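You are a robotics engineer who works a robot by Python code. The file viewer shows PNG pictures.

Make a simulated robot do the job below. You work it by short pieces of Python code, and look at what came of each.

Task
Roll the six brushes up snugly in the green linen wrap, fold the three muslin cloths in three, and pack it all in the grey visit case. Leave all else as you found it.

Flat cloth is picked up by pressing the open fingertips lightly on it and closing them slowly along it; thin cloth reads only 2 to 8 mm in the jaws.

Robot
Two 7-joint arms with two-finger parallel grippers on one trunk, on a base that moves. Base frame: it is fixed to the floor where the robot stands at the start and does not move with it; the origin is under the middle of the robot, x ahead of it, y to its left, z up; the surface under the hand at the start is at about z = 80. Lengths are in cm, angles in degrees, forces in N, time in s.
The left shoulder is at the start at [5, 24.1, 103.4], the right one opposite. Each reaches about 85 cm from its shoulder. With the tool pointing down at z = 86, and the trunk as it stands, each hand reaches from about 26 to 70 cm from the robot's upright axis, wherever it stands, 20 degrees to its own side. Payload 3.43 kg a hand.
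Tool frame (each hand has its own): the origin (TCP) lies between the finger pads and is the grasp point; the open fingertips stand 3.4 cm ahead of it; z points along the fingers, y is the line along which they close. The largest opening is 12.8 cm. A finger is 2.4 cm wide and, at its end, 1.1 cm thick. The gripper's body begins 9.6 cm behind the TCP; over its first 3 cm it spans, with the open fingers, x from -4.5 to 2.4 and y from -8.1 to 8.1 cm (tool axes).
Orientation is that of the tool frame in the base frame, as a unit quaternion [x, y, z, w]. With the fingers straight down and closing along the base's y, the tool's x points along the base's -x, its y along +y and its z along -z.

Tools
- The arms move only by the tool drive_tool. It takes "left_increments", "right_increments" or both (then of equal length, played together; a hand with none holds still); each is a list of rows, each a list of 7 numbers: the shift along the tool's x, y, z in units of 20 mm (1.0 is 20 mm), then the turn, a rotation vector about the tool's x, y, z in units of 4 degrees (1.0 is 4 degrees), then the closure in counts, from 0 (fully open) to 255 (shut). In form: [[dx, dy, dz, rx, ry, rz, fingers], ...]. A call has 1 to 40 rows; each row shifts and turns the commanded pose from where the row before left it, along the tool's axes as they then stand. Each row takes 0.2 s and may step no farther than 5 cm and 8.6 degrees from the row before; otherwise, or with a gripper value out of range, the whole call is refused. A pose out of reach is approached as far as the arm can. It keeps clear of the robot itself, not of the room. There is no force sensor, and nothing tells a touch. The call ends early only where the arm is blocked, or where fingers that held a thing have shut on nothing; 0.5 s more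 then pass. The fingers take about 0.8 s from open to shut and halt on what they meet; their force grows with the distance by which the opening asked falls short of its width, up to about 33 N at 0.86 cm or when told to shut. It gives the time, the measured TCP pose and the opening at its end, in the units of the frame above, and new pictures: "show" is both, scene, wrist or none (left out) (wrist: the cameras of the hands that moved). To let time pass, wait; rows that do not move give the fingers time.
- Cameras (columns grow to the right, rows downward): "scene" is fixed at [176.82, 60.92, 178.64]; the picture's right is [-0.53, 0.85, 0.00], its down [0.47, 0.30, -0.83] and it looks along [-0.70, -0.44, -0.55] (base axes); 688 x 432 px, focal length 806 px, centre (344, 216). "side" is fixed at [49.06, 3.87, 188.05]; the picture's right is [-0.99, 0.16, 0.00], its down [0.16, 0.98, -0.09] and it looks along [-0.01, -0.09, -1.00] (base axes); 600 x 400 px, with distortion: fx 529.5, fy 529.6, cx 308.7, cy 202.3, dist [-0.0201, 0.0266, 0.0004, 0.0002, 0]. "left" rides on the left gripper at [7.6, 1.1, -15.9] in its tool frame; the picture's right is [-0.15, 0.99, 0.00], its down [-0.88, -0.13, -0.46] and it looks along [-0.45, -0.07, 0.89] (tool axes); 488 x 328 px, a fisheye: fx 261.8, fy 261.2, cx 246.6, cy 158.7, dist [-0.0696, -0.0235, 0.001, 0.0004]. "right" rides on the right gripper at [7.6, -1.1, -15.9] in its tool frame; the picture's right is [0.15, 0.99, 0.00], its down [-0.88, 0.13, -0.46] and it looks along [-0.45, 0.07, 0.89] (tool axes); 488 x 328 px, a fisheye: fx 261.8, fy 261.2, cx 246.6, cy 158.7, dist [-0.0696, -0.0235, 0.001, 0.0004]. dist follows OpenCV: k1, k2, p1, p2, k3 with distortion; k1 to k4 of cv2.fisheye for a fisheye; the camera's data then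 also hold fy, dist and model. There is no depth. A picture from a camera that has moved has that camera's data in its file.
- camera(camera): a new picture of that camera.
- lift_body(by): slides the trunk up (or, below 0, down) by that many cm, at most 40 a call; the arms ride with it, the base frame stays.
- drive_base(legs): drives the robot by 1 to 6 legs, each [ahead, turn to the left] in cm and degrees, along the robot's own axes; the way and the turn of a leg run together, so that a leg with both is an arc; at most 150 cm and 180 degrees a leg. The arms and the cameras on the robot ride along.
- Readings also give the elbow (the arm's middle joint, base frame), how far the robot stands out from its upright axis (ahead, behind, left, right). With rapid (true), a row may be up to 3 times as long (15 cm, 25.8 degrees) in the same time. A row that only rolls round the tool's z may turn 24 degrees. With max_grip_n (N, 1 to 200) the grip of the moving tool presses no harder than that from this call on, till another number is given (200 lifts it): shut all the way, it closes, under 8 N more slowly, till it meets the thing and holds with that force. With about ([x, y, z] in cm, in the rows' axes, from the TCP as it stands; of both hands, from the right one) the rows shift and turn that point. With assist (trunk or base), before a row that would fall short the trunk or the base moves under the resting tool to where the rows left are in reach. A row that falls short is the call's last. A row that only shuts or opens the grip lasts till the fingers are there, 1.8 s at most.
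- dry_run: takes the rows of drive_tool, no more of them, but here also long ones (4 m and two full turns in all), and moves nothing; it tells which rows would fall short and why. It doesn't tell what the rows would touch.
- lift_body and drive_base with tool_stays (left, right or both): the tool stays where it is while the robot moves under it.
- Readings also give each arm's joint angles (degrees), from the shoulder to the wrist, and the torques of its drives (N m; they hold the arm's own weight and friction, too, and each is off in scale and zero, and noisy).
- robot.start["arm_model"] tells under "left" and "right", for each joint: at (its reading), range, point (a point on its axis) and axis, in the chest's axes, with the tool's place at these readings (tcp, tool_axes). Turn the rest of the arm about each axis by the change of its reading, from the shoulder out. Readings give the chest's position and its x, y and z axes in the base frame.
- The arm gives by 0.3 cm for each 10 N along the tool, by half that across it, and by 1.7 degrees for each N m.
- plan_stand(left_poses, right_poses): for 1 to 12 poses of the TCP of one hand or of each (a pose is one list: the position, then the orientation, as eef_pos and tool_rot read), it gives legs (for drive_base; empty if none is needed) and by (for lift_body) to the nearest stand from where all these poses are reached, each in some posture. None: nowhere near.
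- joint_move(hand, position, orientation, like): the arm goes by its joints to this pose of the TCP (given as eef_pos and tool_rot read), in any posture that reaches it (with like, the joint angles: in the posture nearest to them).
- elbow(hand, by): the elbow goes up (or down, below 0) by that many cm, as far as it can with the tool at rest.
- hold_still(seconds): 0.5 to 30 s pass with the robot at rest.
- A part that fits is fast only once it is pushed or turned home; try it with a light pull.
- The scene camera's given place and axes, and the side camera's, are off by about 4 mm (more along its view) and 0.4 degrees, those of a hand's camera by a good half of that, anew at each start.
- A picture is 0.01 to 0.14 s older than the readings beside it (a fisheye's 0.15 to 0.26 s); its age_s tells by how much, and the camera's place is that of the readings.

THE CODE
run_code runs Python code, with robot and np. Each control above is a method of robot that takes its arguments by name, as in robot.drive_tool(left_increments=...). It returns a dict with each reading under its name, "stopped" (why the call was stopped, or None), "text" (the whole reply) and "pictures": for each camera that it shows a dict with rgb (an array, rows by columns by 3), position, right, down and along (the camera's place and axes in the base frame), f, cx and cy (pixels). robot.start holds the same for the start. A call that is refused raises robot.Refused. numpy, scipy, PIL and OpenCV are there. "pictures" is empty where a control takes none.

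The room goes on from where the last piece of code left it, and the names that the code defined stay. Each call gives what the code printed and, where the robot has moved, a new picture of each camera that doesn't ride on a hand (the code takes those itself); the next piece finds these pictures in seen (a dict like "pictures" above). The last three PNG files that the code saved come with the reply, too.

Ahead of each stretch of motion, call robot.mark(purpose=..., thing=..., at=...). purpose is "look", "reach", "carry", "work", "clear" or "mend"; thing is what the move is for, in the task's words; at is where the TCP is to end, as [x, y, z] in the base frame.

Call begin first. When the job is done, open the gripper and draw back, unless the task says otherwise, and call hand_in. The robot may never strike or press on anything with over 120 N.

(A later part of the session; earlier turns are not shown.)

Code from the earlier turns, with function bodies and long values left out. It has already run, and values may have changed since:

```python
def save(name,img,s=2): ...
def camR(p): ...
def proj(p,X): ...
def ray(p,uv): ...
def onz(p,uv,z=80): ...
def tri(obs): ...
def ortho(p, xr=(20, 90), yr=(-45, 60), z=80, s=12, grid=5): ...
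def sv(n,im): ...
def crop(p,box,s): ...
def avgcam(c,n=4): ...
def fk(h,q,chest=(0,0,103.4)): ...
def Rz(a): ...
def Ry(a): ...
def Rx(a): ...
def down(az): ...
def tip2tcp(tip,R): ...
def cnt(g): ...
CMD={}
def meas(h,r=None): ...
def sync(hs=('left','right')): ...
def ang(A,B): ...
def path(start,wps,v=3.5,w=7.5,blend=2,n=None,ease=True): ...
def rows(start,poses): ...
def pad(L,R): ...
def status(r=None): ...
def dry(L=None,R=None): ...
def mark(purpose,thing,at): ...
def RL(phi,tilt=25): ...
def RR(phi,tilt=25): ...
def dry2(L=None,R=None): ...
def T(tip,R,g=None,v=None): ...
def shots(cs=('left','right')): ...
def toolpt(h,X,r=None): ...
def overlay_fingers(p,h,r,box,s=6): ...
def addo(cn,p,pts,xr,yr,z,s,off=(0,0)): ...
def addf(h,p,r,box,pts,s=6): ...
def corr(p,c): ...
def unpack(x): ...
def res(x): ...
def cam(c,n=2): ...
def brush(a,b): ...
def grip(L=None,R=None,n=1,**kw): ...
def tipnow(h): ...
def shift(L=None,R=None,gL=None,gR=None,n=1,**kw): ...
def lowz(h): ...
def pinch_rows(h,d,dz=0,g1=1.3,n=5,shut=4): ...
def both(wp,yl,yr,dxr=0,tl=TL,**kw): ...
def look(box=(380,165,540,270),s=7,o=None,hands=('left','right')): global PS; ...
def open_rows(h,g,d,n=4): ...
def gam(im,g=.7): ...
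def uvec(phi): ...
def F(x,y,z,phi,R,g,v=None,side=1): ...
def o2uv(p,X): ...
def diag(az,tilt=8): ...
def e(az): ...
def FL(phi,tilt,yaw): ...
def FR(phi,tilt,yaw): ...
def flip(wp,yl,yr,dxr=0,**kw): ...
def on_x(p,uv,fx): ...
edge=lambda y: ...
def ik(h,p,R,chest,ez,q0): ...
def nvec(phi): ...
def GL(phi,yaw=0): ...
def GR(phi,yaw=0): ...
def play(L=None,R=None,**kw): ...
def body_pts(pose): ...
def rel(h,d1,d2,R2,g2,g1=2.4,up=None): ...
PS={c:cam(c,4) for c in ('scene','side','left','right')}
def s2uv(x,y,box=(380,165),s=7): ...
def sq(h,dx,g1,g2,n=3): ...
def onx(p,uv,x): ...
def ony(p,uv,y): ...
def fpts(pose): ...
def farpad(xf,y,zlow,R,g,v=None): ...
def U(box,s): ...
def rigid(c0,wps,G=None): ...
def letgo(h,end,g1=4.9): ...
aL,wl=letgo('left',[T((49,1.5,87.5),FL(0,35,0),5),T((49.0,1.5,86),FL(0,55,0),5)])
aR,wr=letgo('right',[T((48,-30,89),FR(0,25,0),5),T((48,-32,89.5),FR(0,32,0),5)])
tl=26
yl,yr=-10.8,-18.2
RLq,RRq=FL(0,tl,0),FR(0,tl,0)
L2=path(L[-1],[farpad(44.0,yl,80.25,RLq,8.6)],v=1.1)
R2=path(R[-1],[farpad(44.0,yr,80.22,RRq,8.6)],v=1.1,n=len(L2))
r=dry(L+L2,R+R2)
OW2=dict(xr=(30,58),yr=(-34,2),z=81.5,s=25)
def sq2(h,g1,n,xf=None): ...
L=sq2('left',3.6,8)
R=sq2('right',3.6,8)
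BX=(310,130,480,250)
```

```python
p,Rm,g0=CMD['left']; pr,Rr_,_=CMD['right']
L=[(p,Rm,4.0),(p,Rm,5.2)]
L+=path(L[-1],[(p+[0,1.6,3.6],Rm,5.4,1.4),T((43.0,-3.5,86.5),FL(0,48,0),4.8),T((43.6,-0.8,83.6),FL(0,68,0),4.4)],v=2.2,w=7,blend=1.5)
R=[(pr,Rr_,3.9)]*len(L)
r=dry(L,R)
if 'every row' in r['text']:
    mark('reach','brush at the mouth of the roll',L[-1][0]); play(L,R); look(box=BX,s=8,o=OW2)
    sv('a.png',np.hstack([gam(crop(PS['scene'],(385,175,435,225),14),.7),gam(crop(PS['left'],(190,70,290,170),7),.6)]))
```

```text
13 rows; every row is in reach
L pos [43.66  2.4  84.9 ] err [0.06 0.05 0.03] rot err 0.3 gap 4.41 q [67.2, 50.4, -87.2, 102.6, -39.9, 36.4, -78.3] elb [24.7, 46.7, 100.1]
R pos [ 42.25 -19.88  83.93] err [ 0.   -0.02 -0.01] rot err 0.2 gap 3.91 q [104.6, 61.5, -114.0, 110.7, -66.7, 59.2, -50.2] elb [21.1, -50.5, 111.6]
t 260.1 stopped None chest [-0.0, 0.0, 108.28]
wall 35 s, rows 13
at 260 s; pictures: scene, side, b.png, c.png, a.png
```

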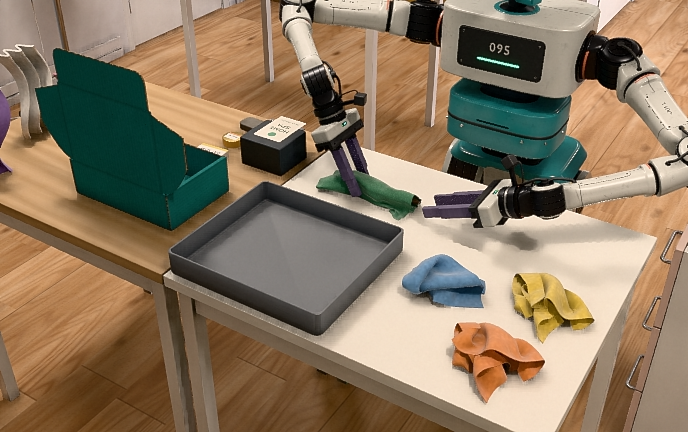

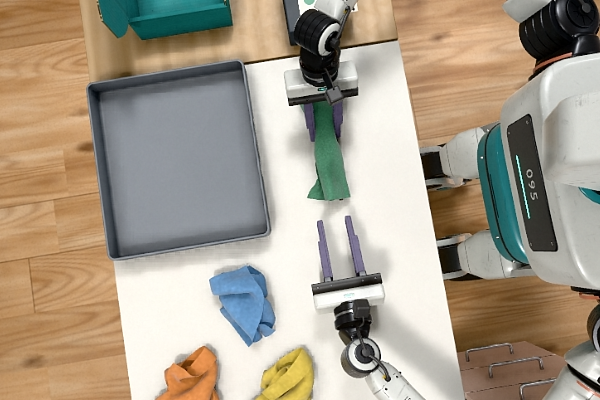

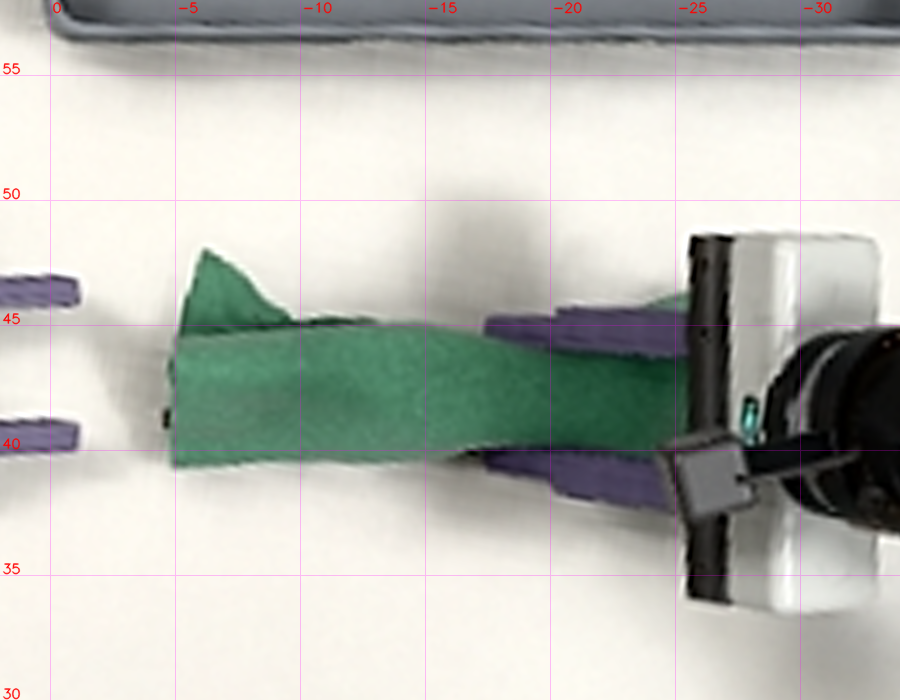

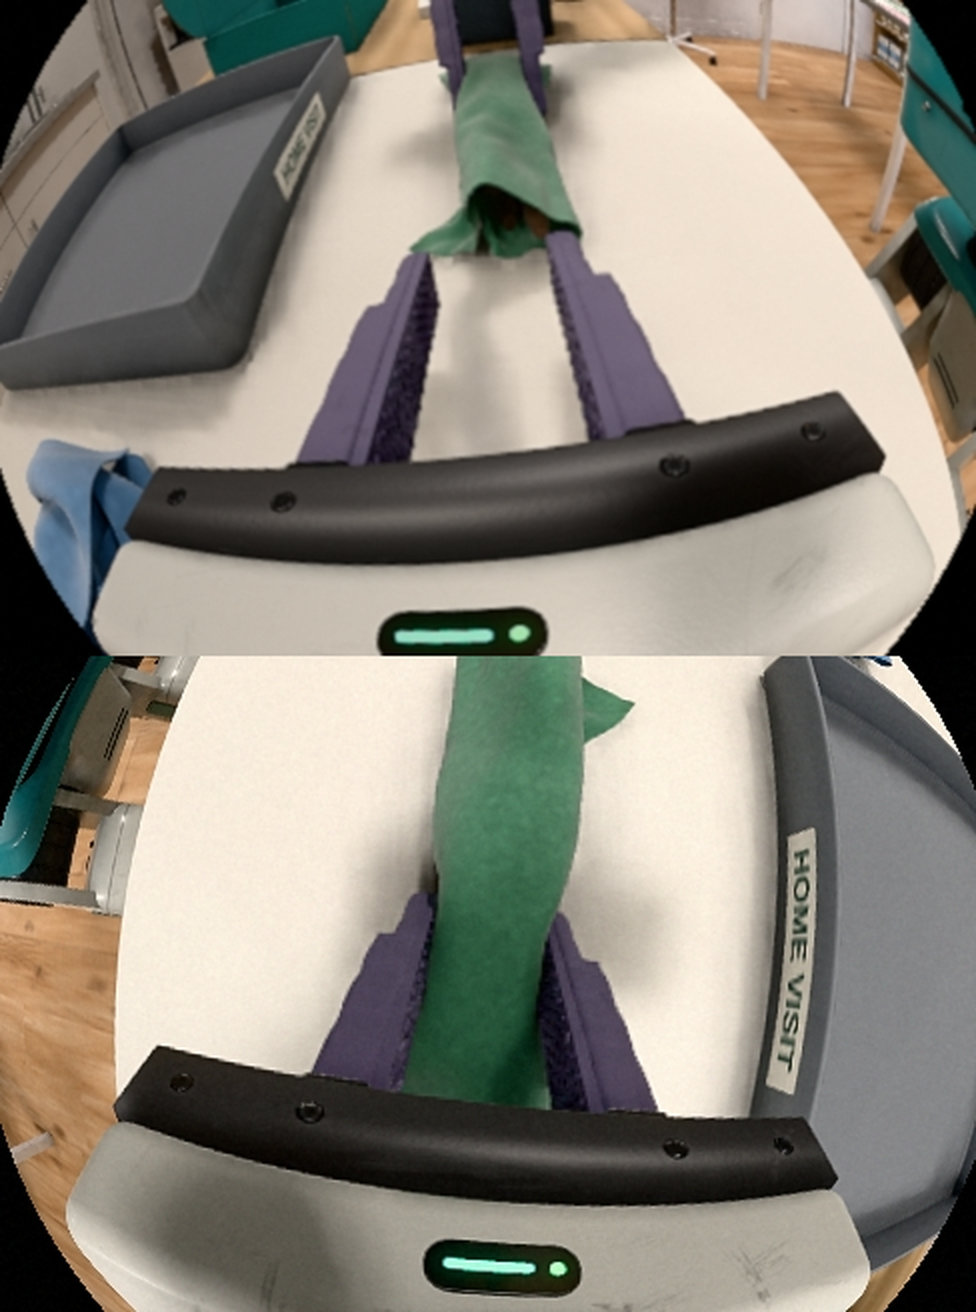

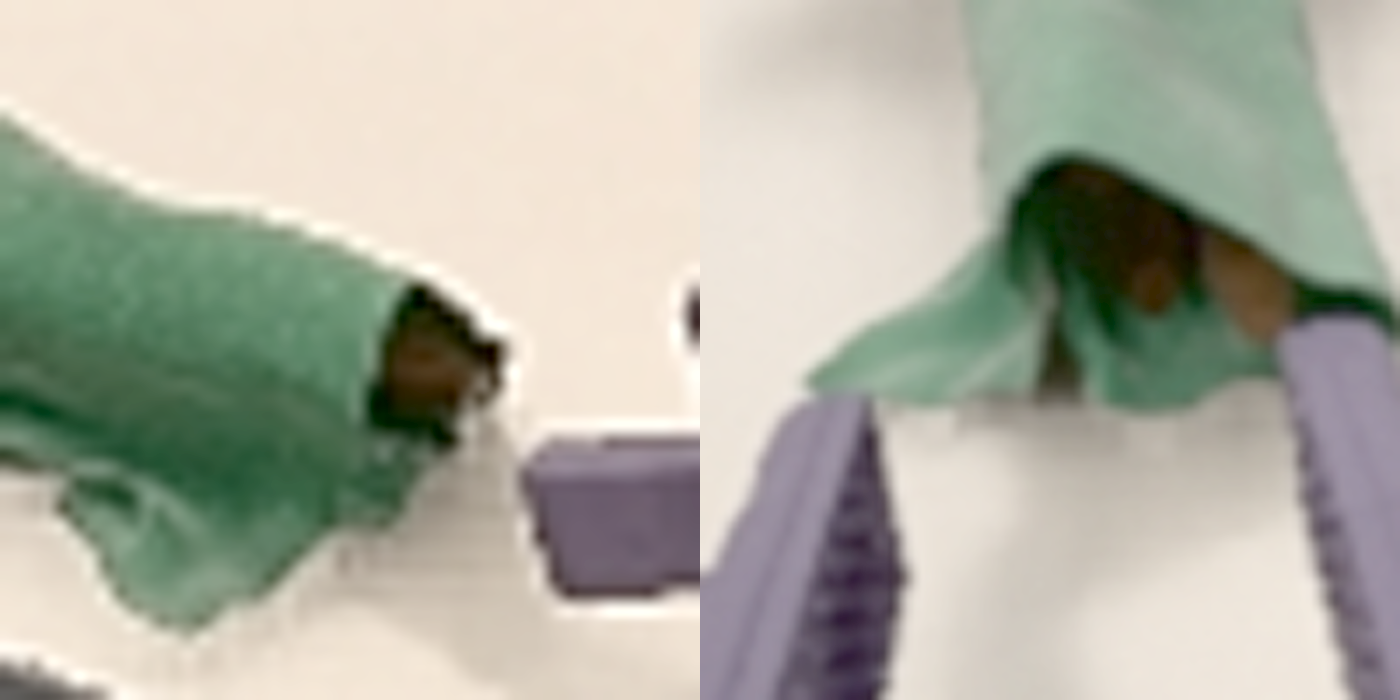

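```python
us=U((385,175),14); ul=U((190,70),7); sc=PS['scene']; lc=PS['left']
for nm,a,b in [('tip',(478,385),(568,335)),('arch top',(415,283),(375,152)),('near fold',(508,348),(695,315)),('corner',(185,630),(108,383))]:
    X,er=tri([(sc,us(*a)),(lc,ul(*b))]); print(nm,X.round(1),er)
for z in(80.8,81.3,82): print(z,onz(lc,ul(455,300),z).round(1),onz(lc,ul(568,335),z).round(1))
print([ony(lc,ul(*q),-4.9).round(1).tolist() for q in[(310,215),(375,152),(480,205),(590,280),(690,310),(450,410),(560,375)]])
sv('a.png',gam(crop(cam('left',5),(225,82,300,135),16),.45))
```

```text
tip [41.3 -4.3 82. ] [0.16, 0.16]
arch top [43.5 -4.6 85.1] [0.04, 0.04]
near fold [39.6 -4.7 81.6] [0.1, 0.1]
corner [48.  -6.  80.7] [0.03, 0.03]
80.8 [42.8 -6.6 80.8] [41.3 -5.5 80.8]
81.3 [42.8 -6.  81.3] [41.3 -4.9 81.3]
82 [42.8 -5.1 82. ] [41.4 -4.1 82. ]
[[44.5, -4.9, 84.0], [43.5, -4.9, 84.8], [42.3, -4.9, 83.7], [41.0, -4.9, 82.2], [39.6, -4.9, 81.5], [43.1, -4.9, 80.2], [41.5, -4.9, 80.6]]
at 260 s; pictures: a.png
```

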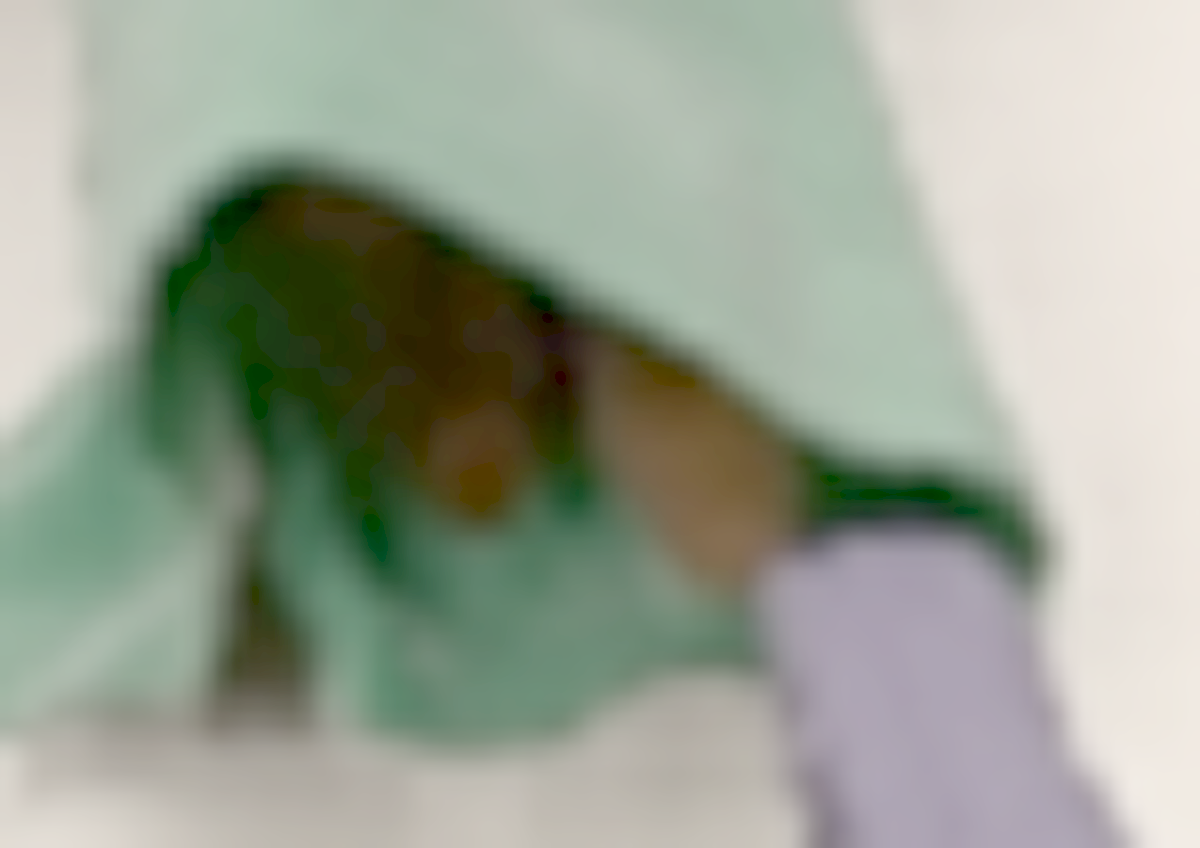

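```python
Rq=FL(0,60,0); g=6.7; xc=42.25+g/2
L=path(CMD['left'],[T((xc,-2.4,81.32),Rq,g,1.2),T((xc,-4.9,81.28),Rq,g,.5),T((xc+.1,-7.0,81.65),Rq,g,.5)],blend=1,w=5)
L+=path(L[-1],[T((xc+.1,-4.6,82.0),Rq,g,.9),T((xc,-1.2,83.6),Rq,g,1.4)],blend=1)
r=dry(L,None); print(min(body_pts(k)[:,2].min() for k in L),min(fpts(k)[:,2].min() for k in L))
if 'every row' in r['text']:
    mark('work','brush at the mouth of the roll',tip2tcp((xc,-7,81.65),Rq)); play(L,None); look(box=BX,s=8,o=OW2)
    sv('a.png',np.hstack([gam(crop(PS['scene'],(385,175,435,225),14),.7),gam(crop(PS['left'],(210,70,310,170),7),.5)]))
```

```text
20 rows; every row is in reach
83.88815293526403 80.24603676775268
L pos [45.57  1.7  85.34] err [-0.03 -0.04  0.04] rot err 0.2 gap 6.72 q [77.5, 46.4, -94.0, 100.4, -46.5, 37.1, -67.2] elb [27.2, 45.2, 103.3]
R pos [ 42.25 -19.88  83.93] err [ 0.   -0.02 -0.01] rot err 0.2 gap 3.91 q [104.6, 61.5, -114.0, 110.7, -66.8, 59.1, -50.2] elb [21.1, -50.5, 111.71]
t 264.4 stopped None chest [0.0, 0.0, 108.35]
wall 38 s, rows 20
at 264 s; pictures: scene, side, b.png, c.png, a.png
```

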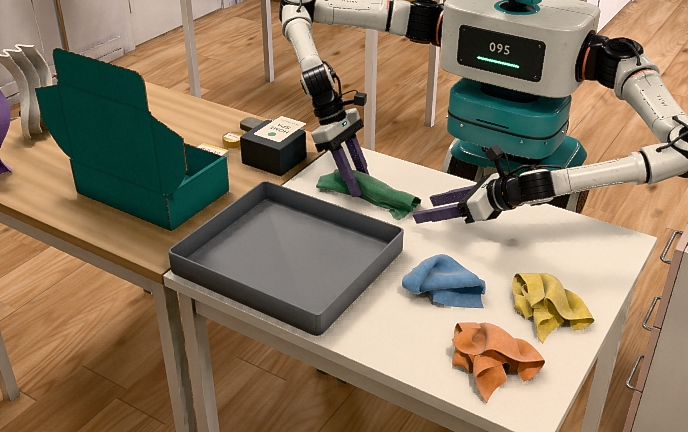

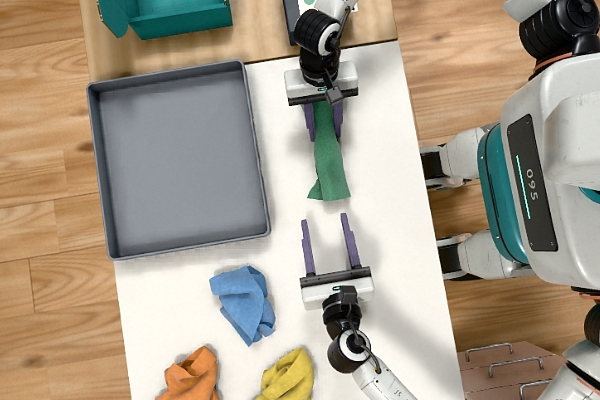

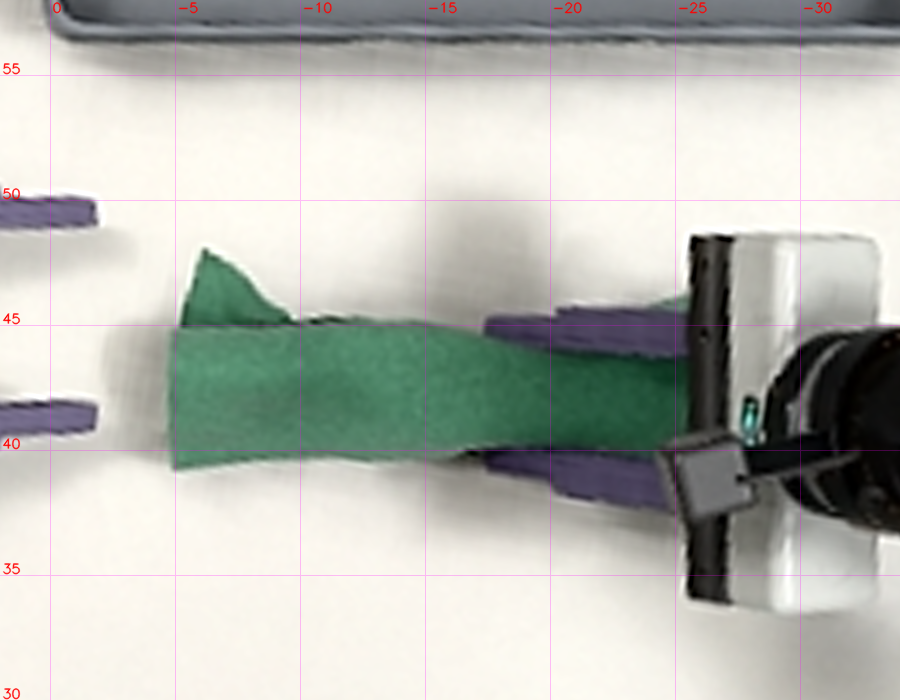

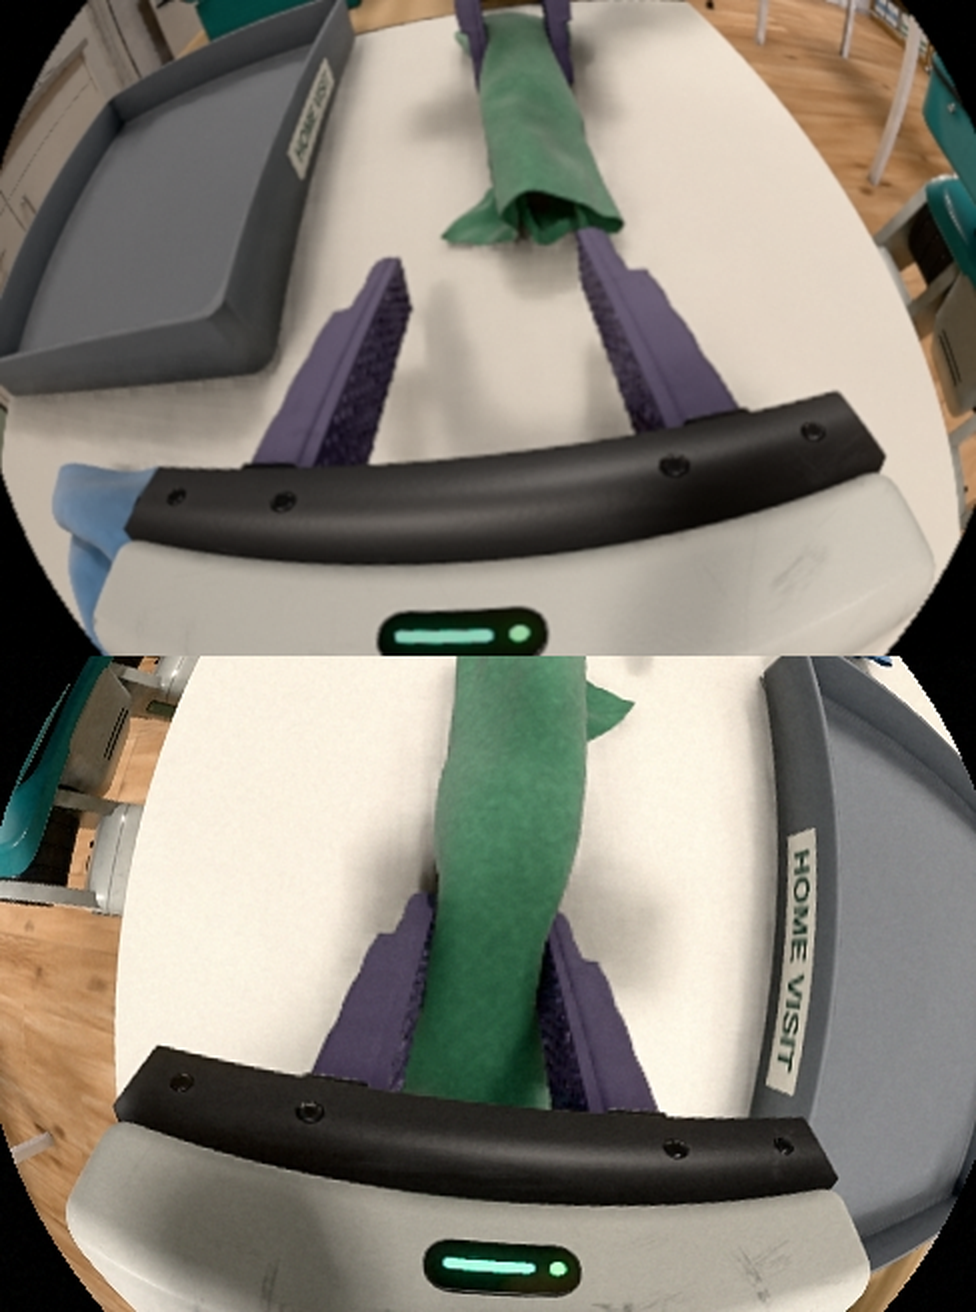

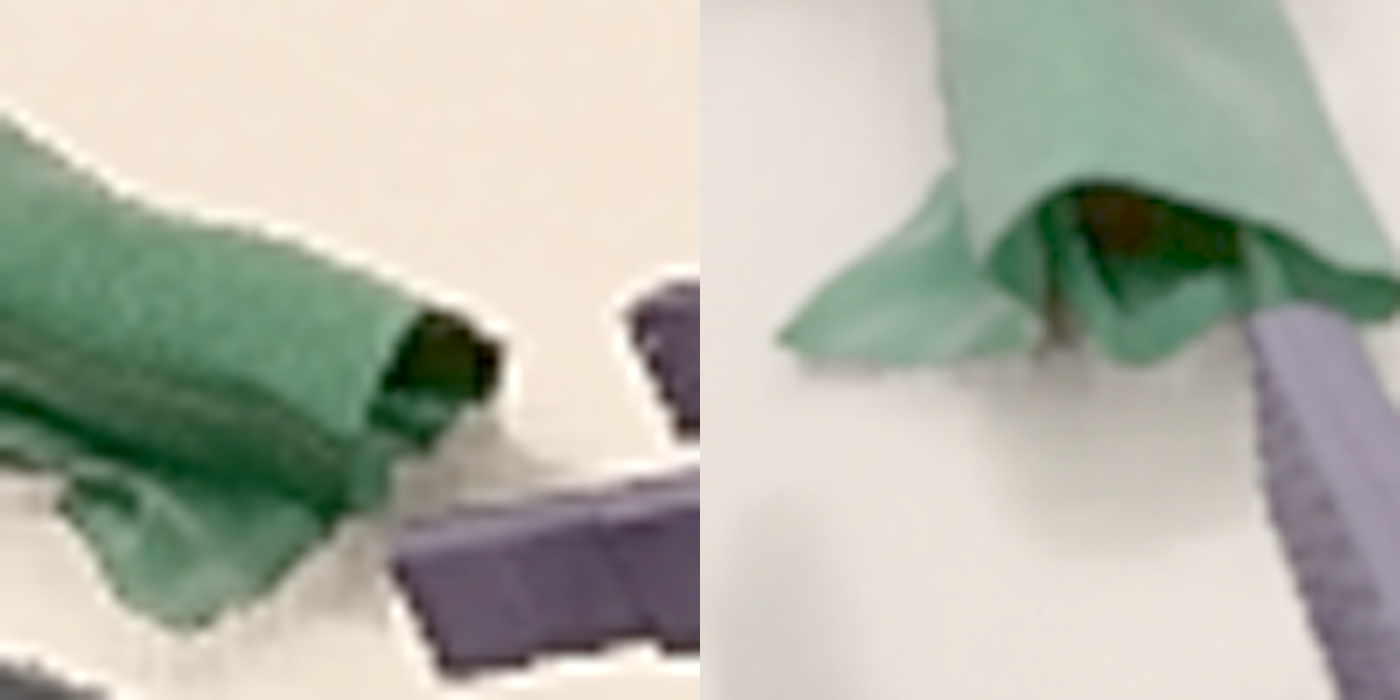

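```python
Rq=FL(3,2,0); y=-7.0; g=11.0
L=path(CMD['left'],[farpad(47.5,-3.0,85.0,FL(1,30,0),9.5),farpad(45.75,y+.4,83.4,Rq,g,1.4),farpad(45.6,y,79.9,Rq,g,.9)],v=1.6,blend=1.2,w=7)
L+=[L[-1]]
L+=path(L[-1],[farpad(50.2,y-.7,79.9,Rq,g,.7)],blend=1)
r=dry(L,None)
if 'every row' in r['text']:
    mark('work','green linen wrap (tail corner)',L[-1][0]); play(L,None); print(lowz('left')); look(box=BX,s=8,o=OW2)
```

```text
23 rows; every row is in reach
L pos [44.83 -7.64 83.84] err [-0.05 -0.06  0.16] rot err 0.5 gap 11.09 q [108.0, -5.6, -116.5, 73.4, -59.8, 68.9, -21.1] elb [34.5, 19.3, 116.9]
R pos [ 42.24 -19.87  83.95] err [-0.01 -0.01  0.01] rot err 0.0 gap 3.91 q [104.3, 61.6, -113.4, 110.7, -66.9, 59.4, -50.0] elb [21.0, -50.5, 111.5]
t 269.5 stopped None chest [-0.04, 0.01, 108.22]
wall 45 s, rows 23
[np.float64(80.66), np.float64(80.1)]
at 269 s; pictures: scene, side, a.png, b.png, c.png
```

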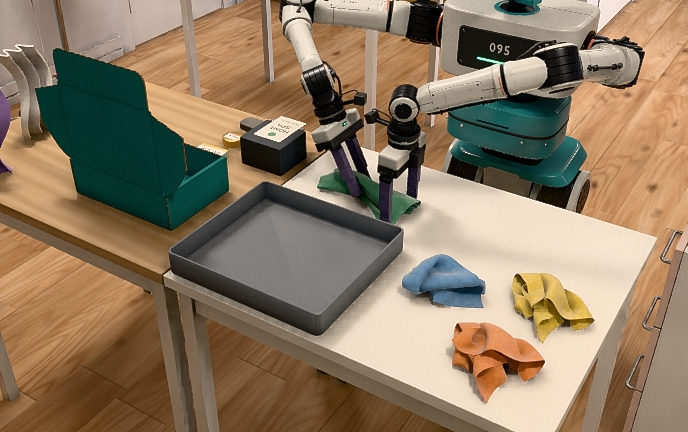

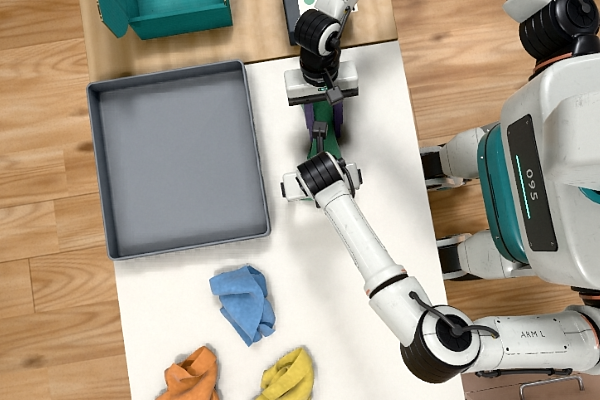

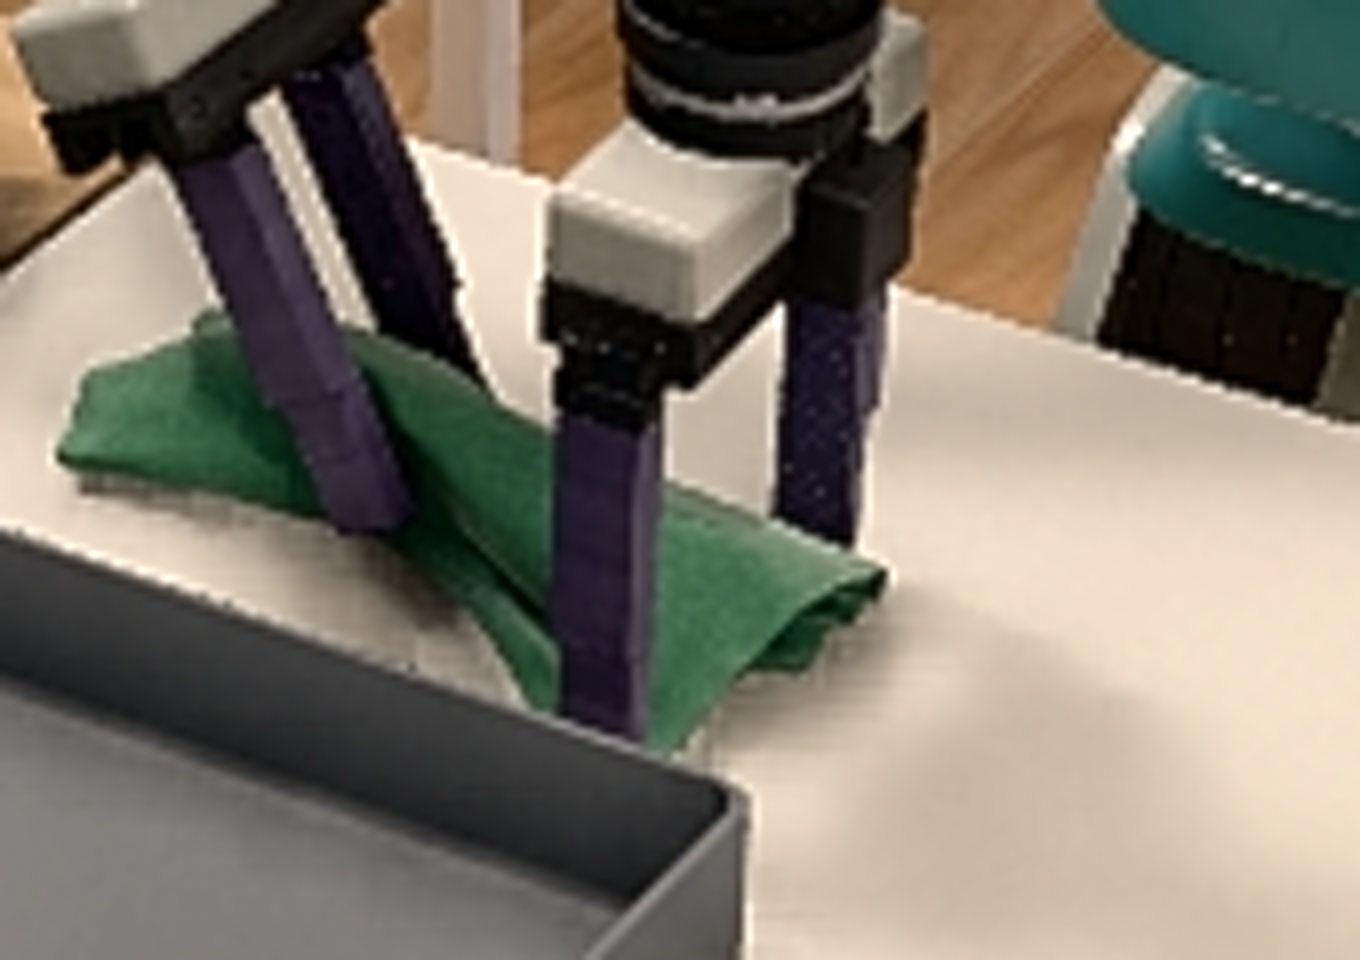

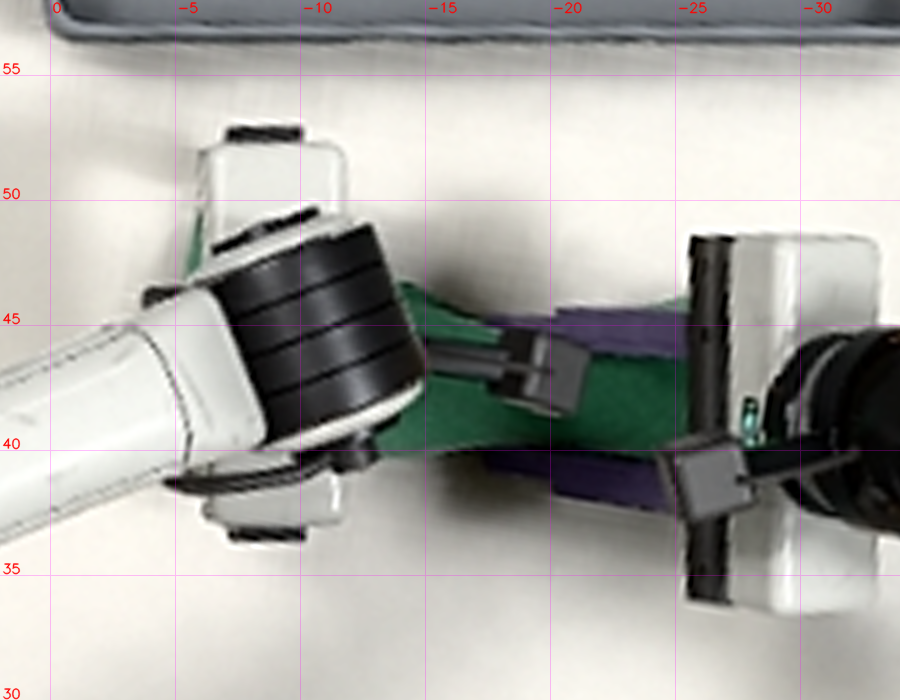

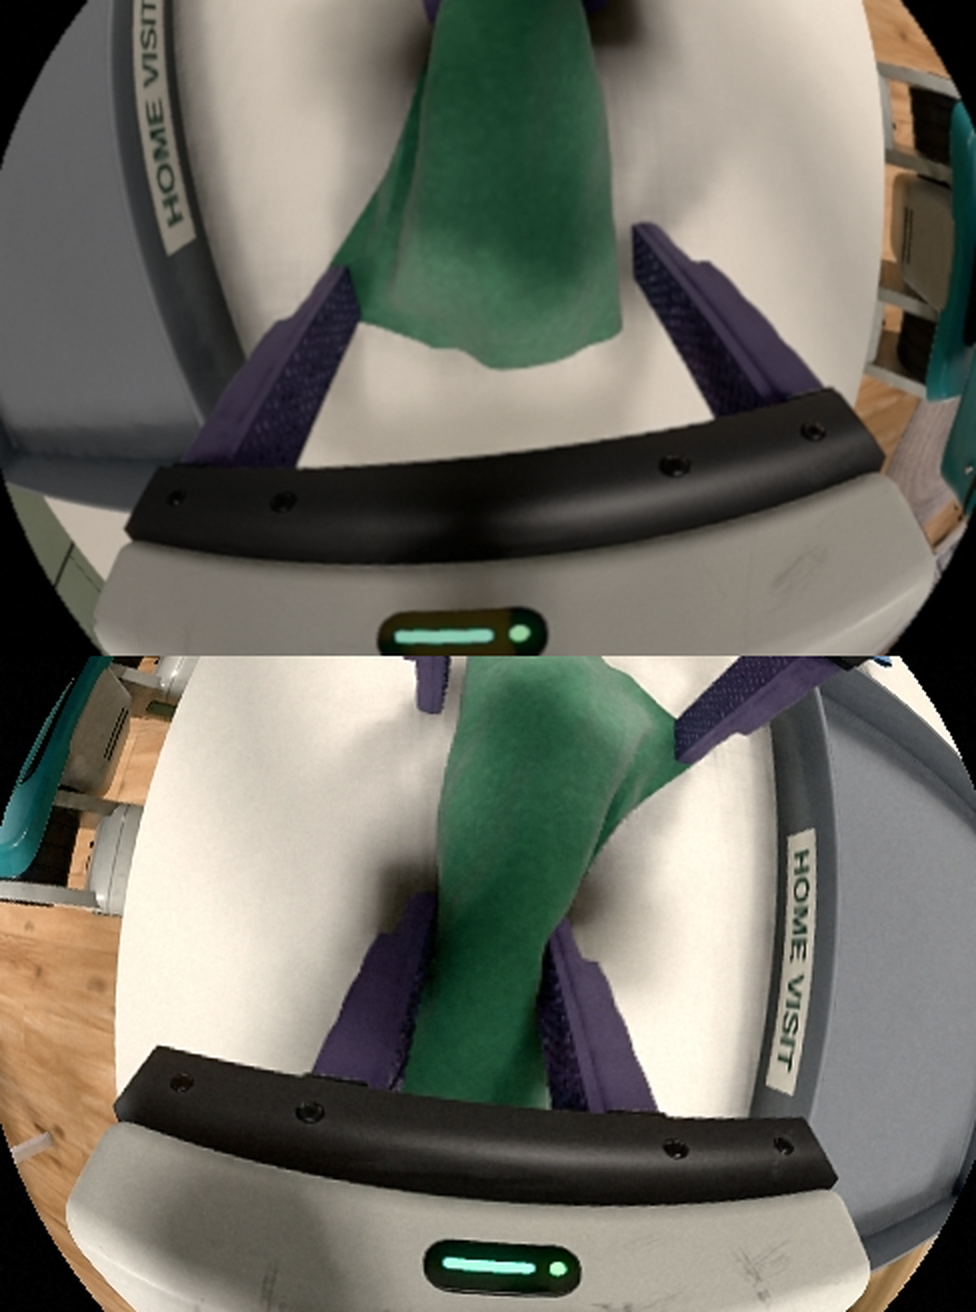

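```python
p,Rm,g0=CMD['left']; pr,Rr_,gr=CMD['right']
L=path(CMD['left'],[(p+[2.5,-.5,0],Rm,g0,.55)],blend=1)
R=path(CMD['right'],[(pr+[.25,0,.3],Rr_,4.4)],n=2); R+=[R[-1]]*(len(L)-2)
r=dry(L,R)
if 'every row' in r['text']:
    mark('work','green linen wrap (tail corner)',L[-1][0]); play(L,R); print(lowz('left')); look(box=BX,s=8,o=OW2)
```

```text
6 rows; every row is in reach
L pos [47.3  -8.19 83.8 ] err [-0.08 -0.11  0.12] rot err 0.8 gap 10.94 q [105.7, -8.0, -116.3, 65.2, -59.7, 71.5, -25.5] elb [34.5, 18.0, 115.6]
R pos [ 42.51 -19.83  84.28] err [0.01 0.03 0.04] rot err 0.0 gap 4.41 q [104.5, 61.3, -113.1, 110.2, -66.5, 59.9, -50.1] elb [21.2, -50.4, 111.6]
t 271.2 stopped None chest [-0.04, 0.01, 108.22]
wall 14 s, rows 6
[np.float64(80.58), np.float64(80.1)]
at 271 s; pictures: scene, side, a.png, b.png, c.png
```

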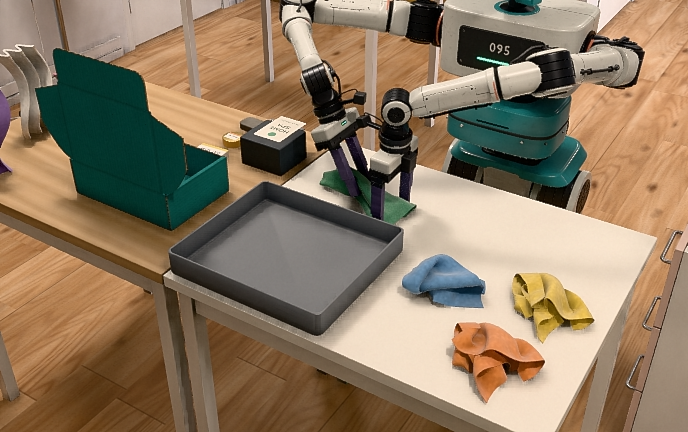

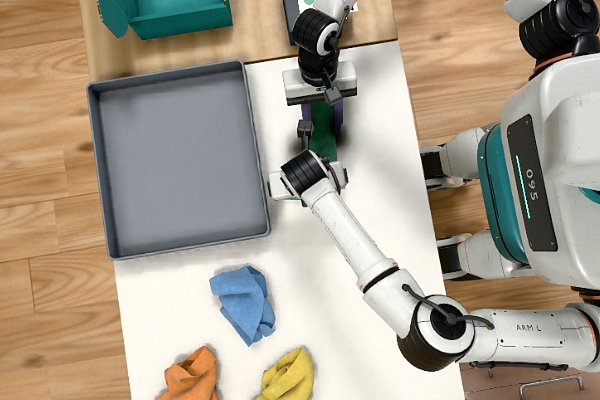

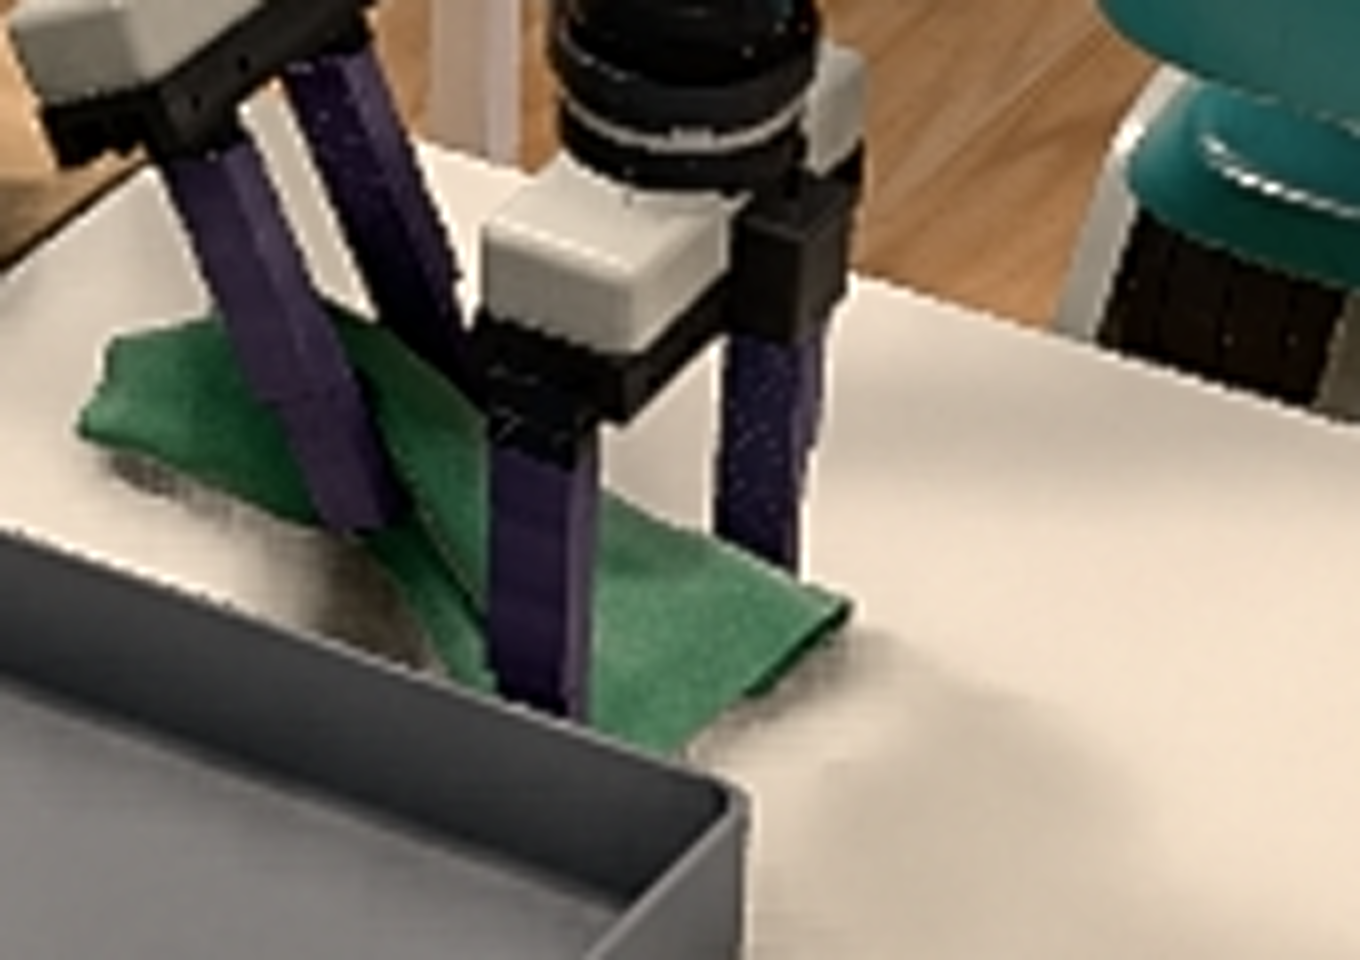

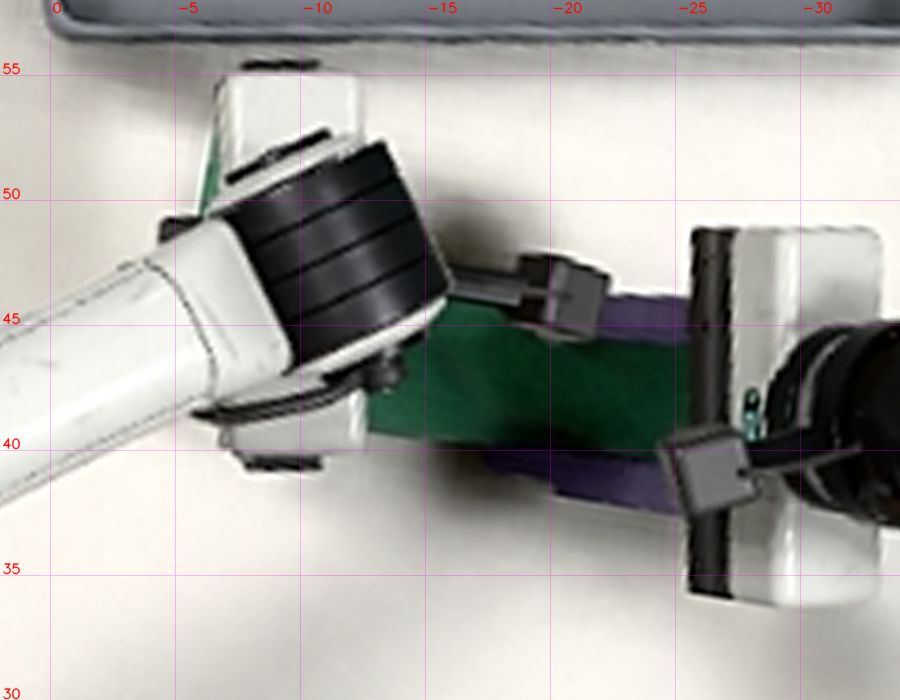

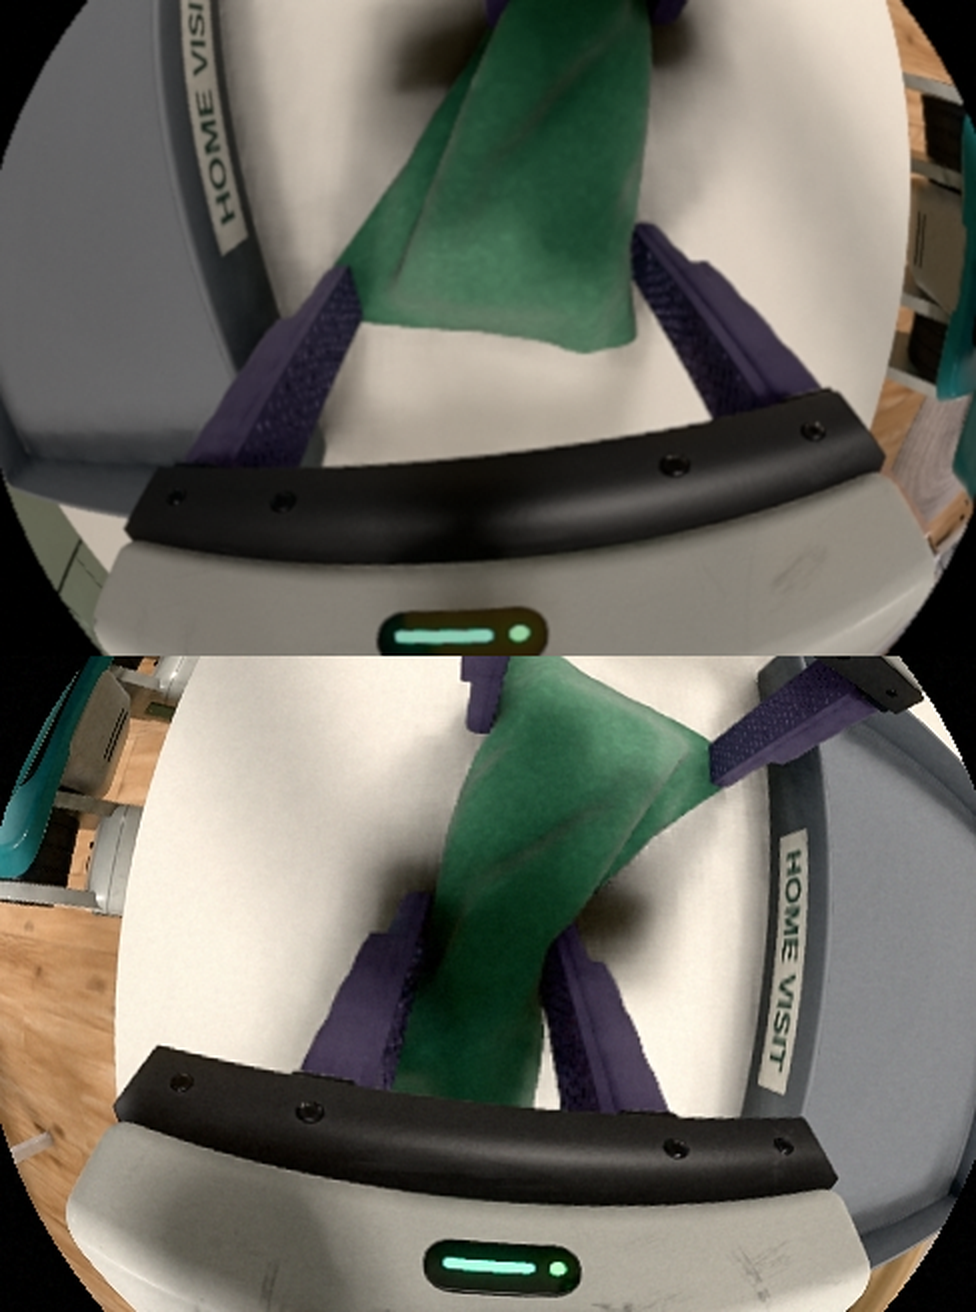

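```python
print(onz(PS['scene'],U(BX,8)(760,693),80.2).round(1))
Rq=FL(0,20,0); y=-11.0; p,Rm,g0=CMD['left']
L=path(CMD['left'],[(p+[-.1,0,1.8],Rm,10.6,1.2),farpad(48.0,y+1.4,84.0,FL(1,13,0),8.4,1.7),farpad(45.95,y+.3,83.4,Rq,6.2,1.1),farpad(45.85,y,80.24,Rq,6.0,.8)],blend=1.2,w=5)
pr,Rr_,gr=CMD['right']
r=dry(L,None)
if 'every row' in r['text']:
    mark('reach','green linen wrap with the brushes',L[-1][0]); play(L,None)
    p,Rm,g0=CMD['left']; mark('work','green linen wrap with the brushes',p+[.9,0,0])
    L=[(p+[.9*k,0,0],Rm,g0-(g0-3.8)*k) for k in(.25,.5,.75,1)]; R=[(pr+[.7*k,0,-.3*k],Rr_,4.4-.4*k) for k in(.25,.5,.75,1)]
    play(L,R); print(lowz('left')); look(box=BX,s=8,o=OW2)
```

```text
[45.4 -5.7 80.2]
11 rows; every row is in reach
L pos [42.85 -9.88 83.8 ] err [ 0.   -0.04 -0.05] rot err 0.3 gap 6.15 q [107.9, 4.9, -115.5, 90.0, -64.8, 48.1, -16.2] elb [34.8, 25.0, 117.0]
R pos [ 42.53 -19.84  84.27] err [0.03 0.02 0.03] rot err 0.0 gap 4.41 q [104.5, 61.3, -113.1, 110.2, -66.5, 59.9, -50.1] elb [21.2, -50.4, 111.6]
t 273.7 stopped None chest [0.0, -0.0, 108.23]
wall 18 s, rows 11
L pos [43.7  -9.93 83.83] err [-0.05 -0.09 -0.02] rot err 0.0 gap 3.76 q [107.1, 4.7, -115.1, 88.0, -64.3, 48.9, -17.8] elb [34.9, 24.9, 116.6]
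R pos [ 43.28 -19.86  83.95] err [0.08 0.   0.01] rot err 0.1 gap 3.82 q [103.6, 60.3, -112.8, 108.3, -66.1, 59.8, -51.2] elb [21.7, -50.1, 111.5]
t 275.0 stopped None chest [-0.01, -0.0, 108.23]
wall 11 s, rows 4
[np.float64(80.22), np.float64(80.22)]
at 275 s; pictures: scene, side, a.png, b.png, c.png
```

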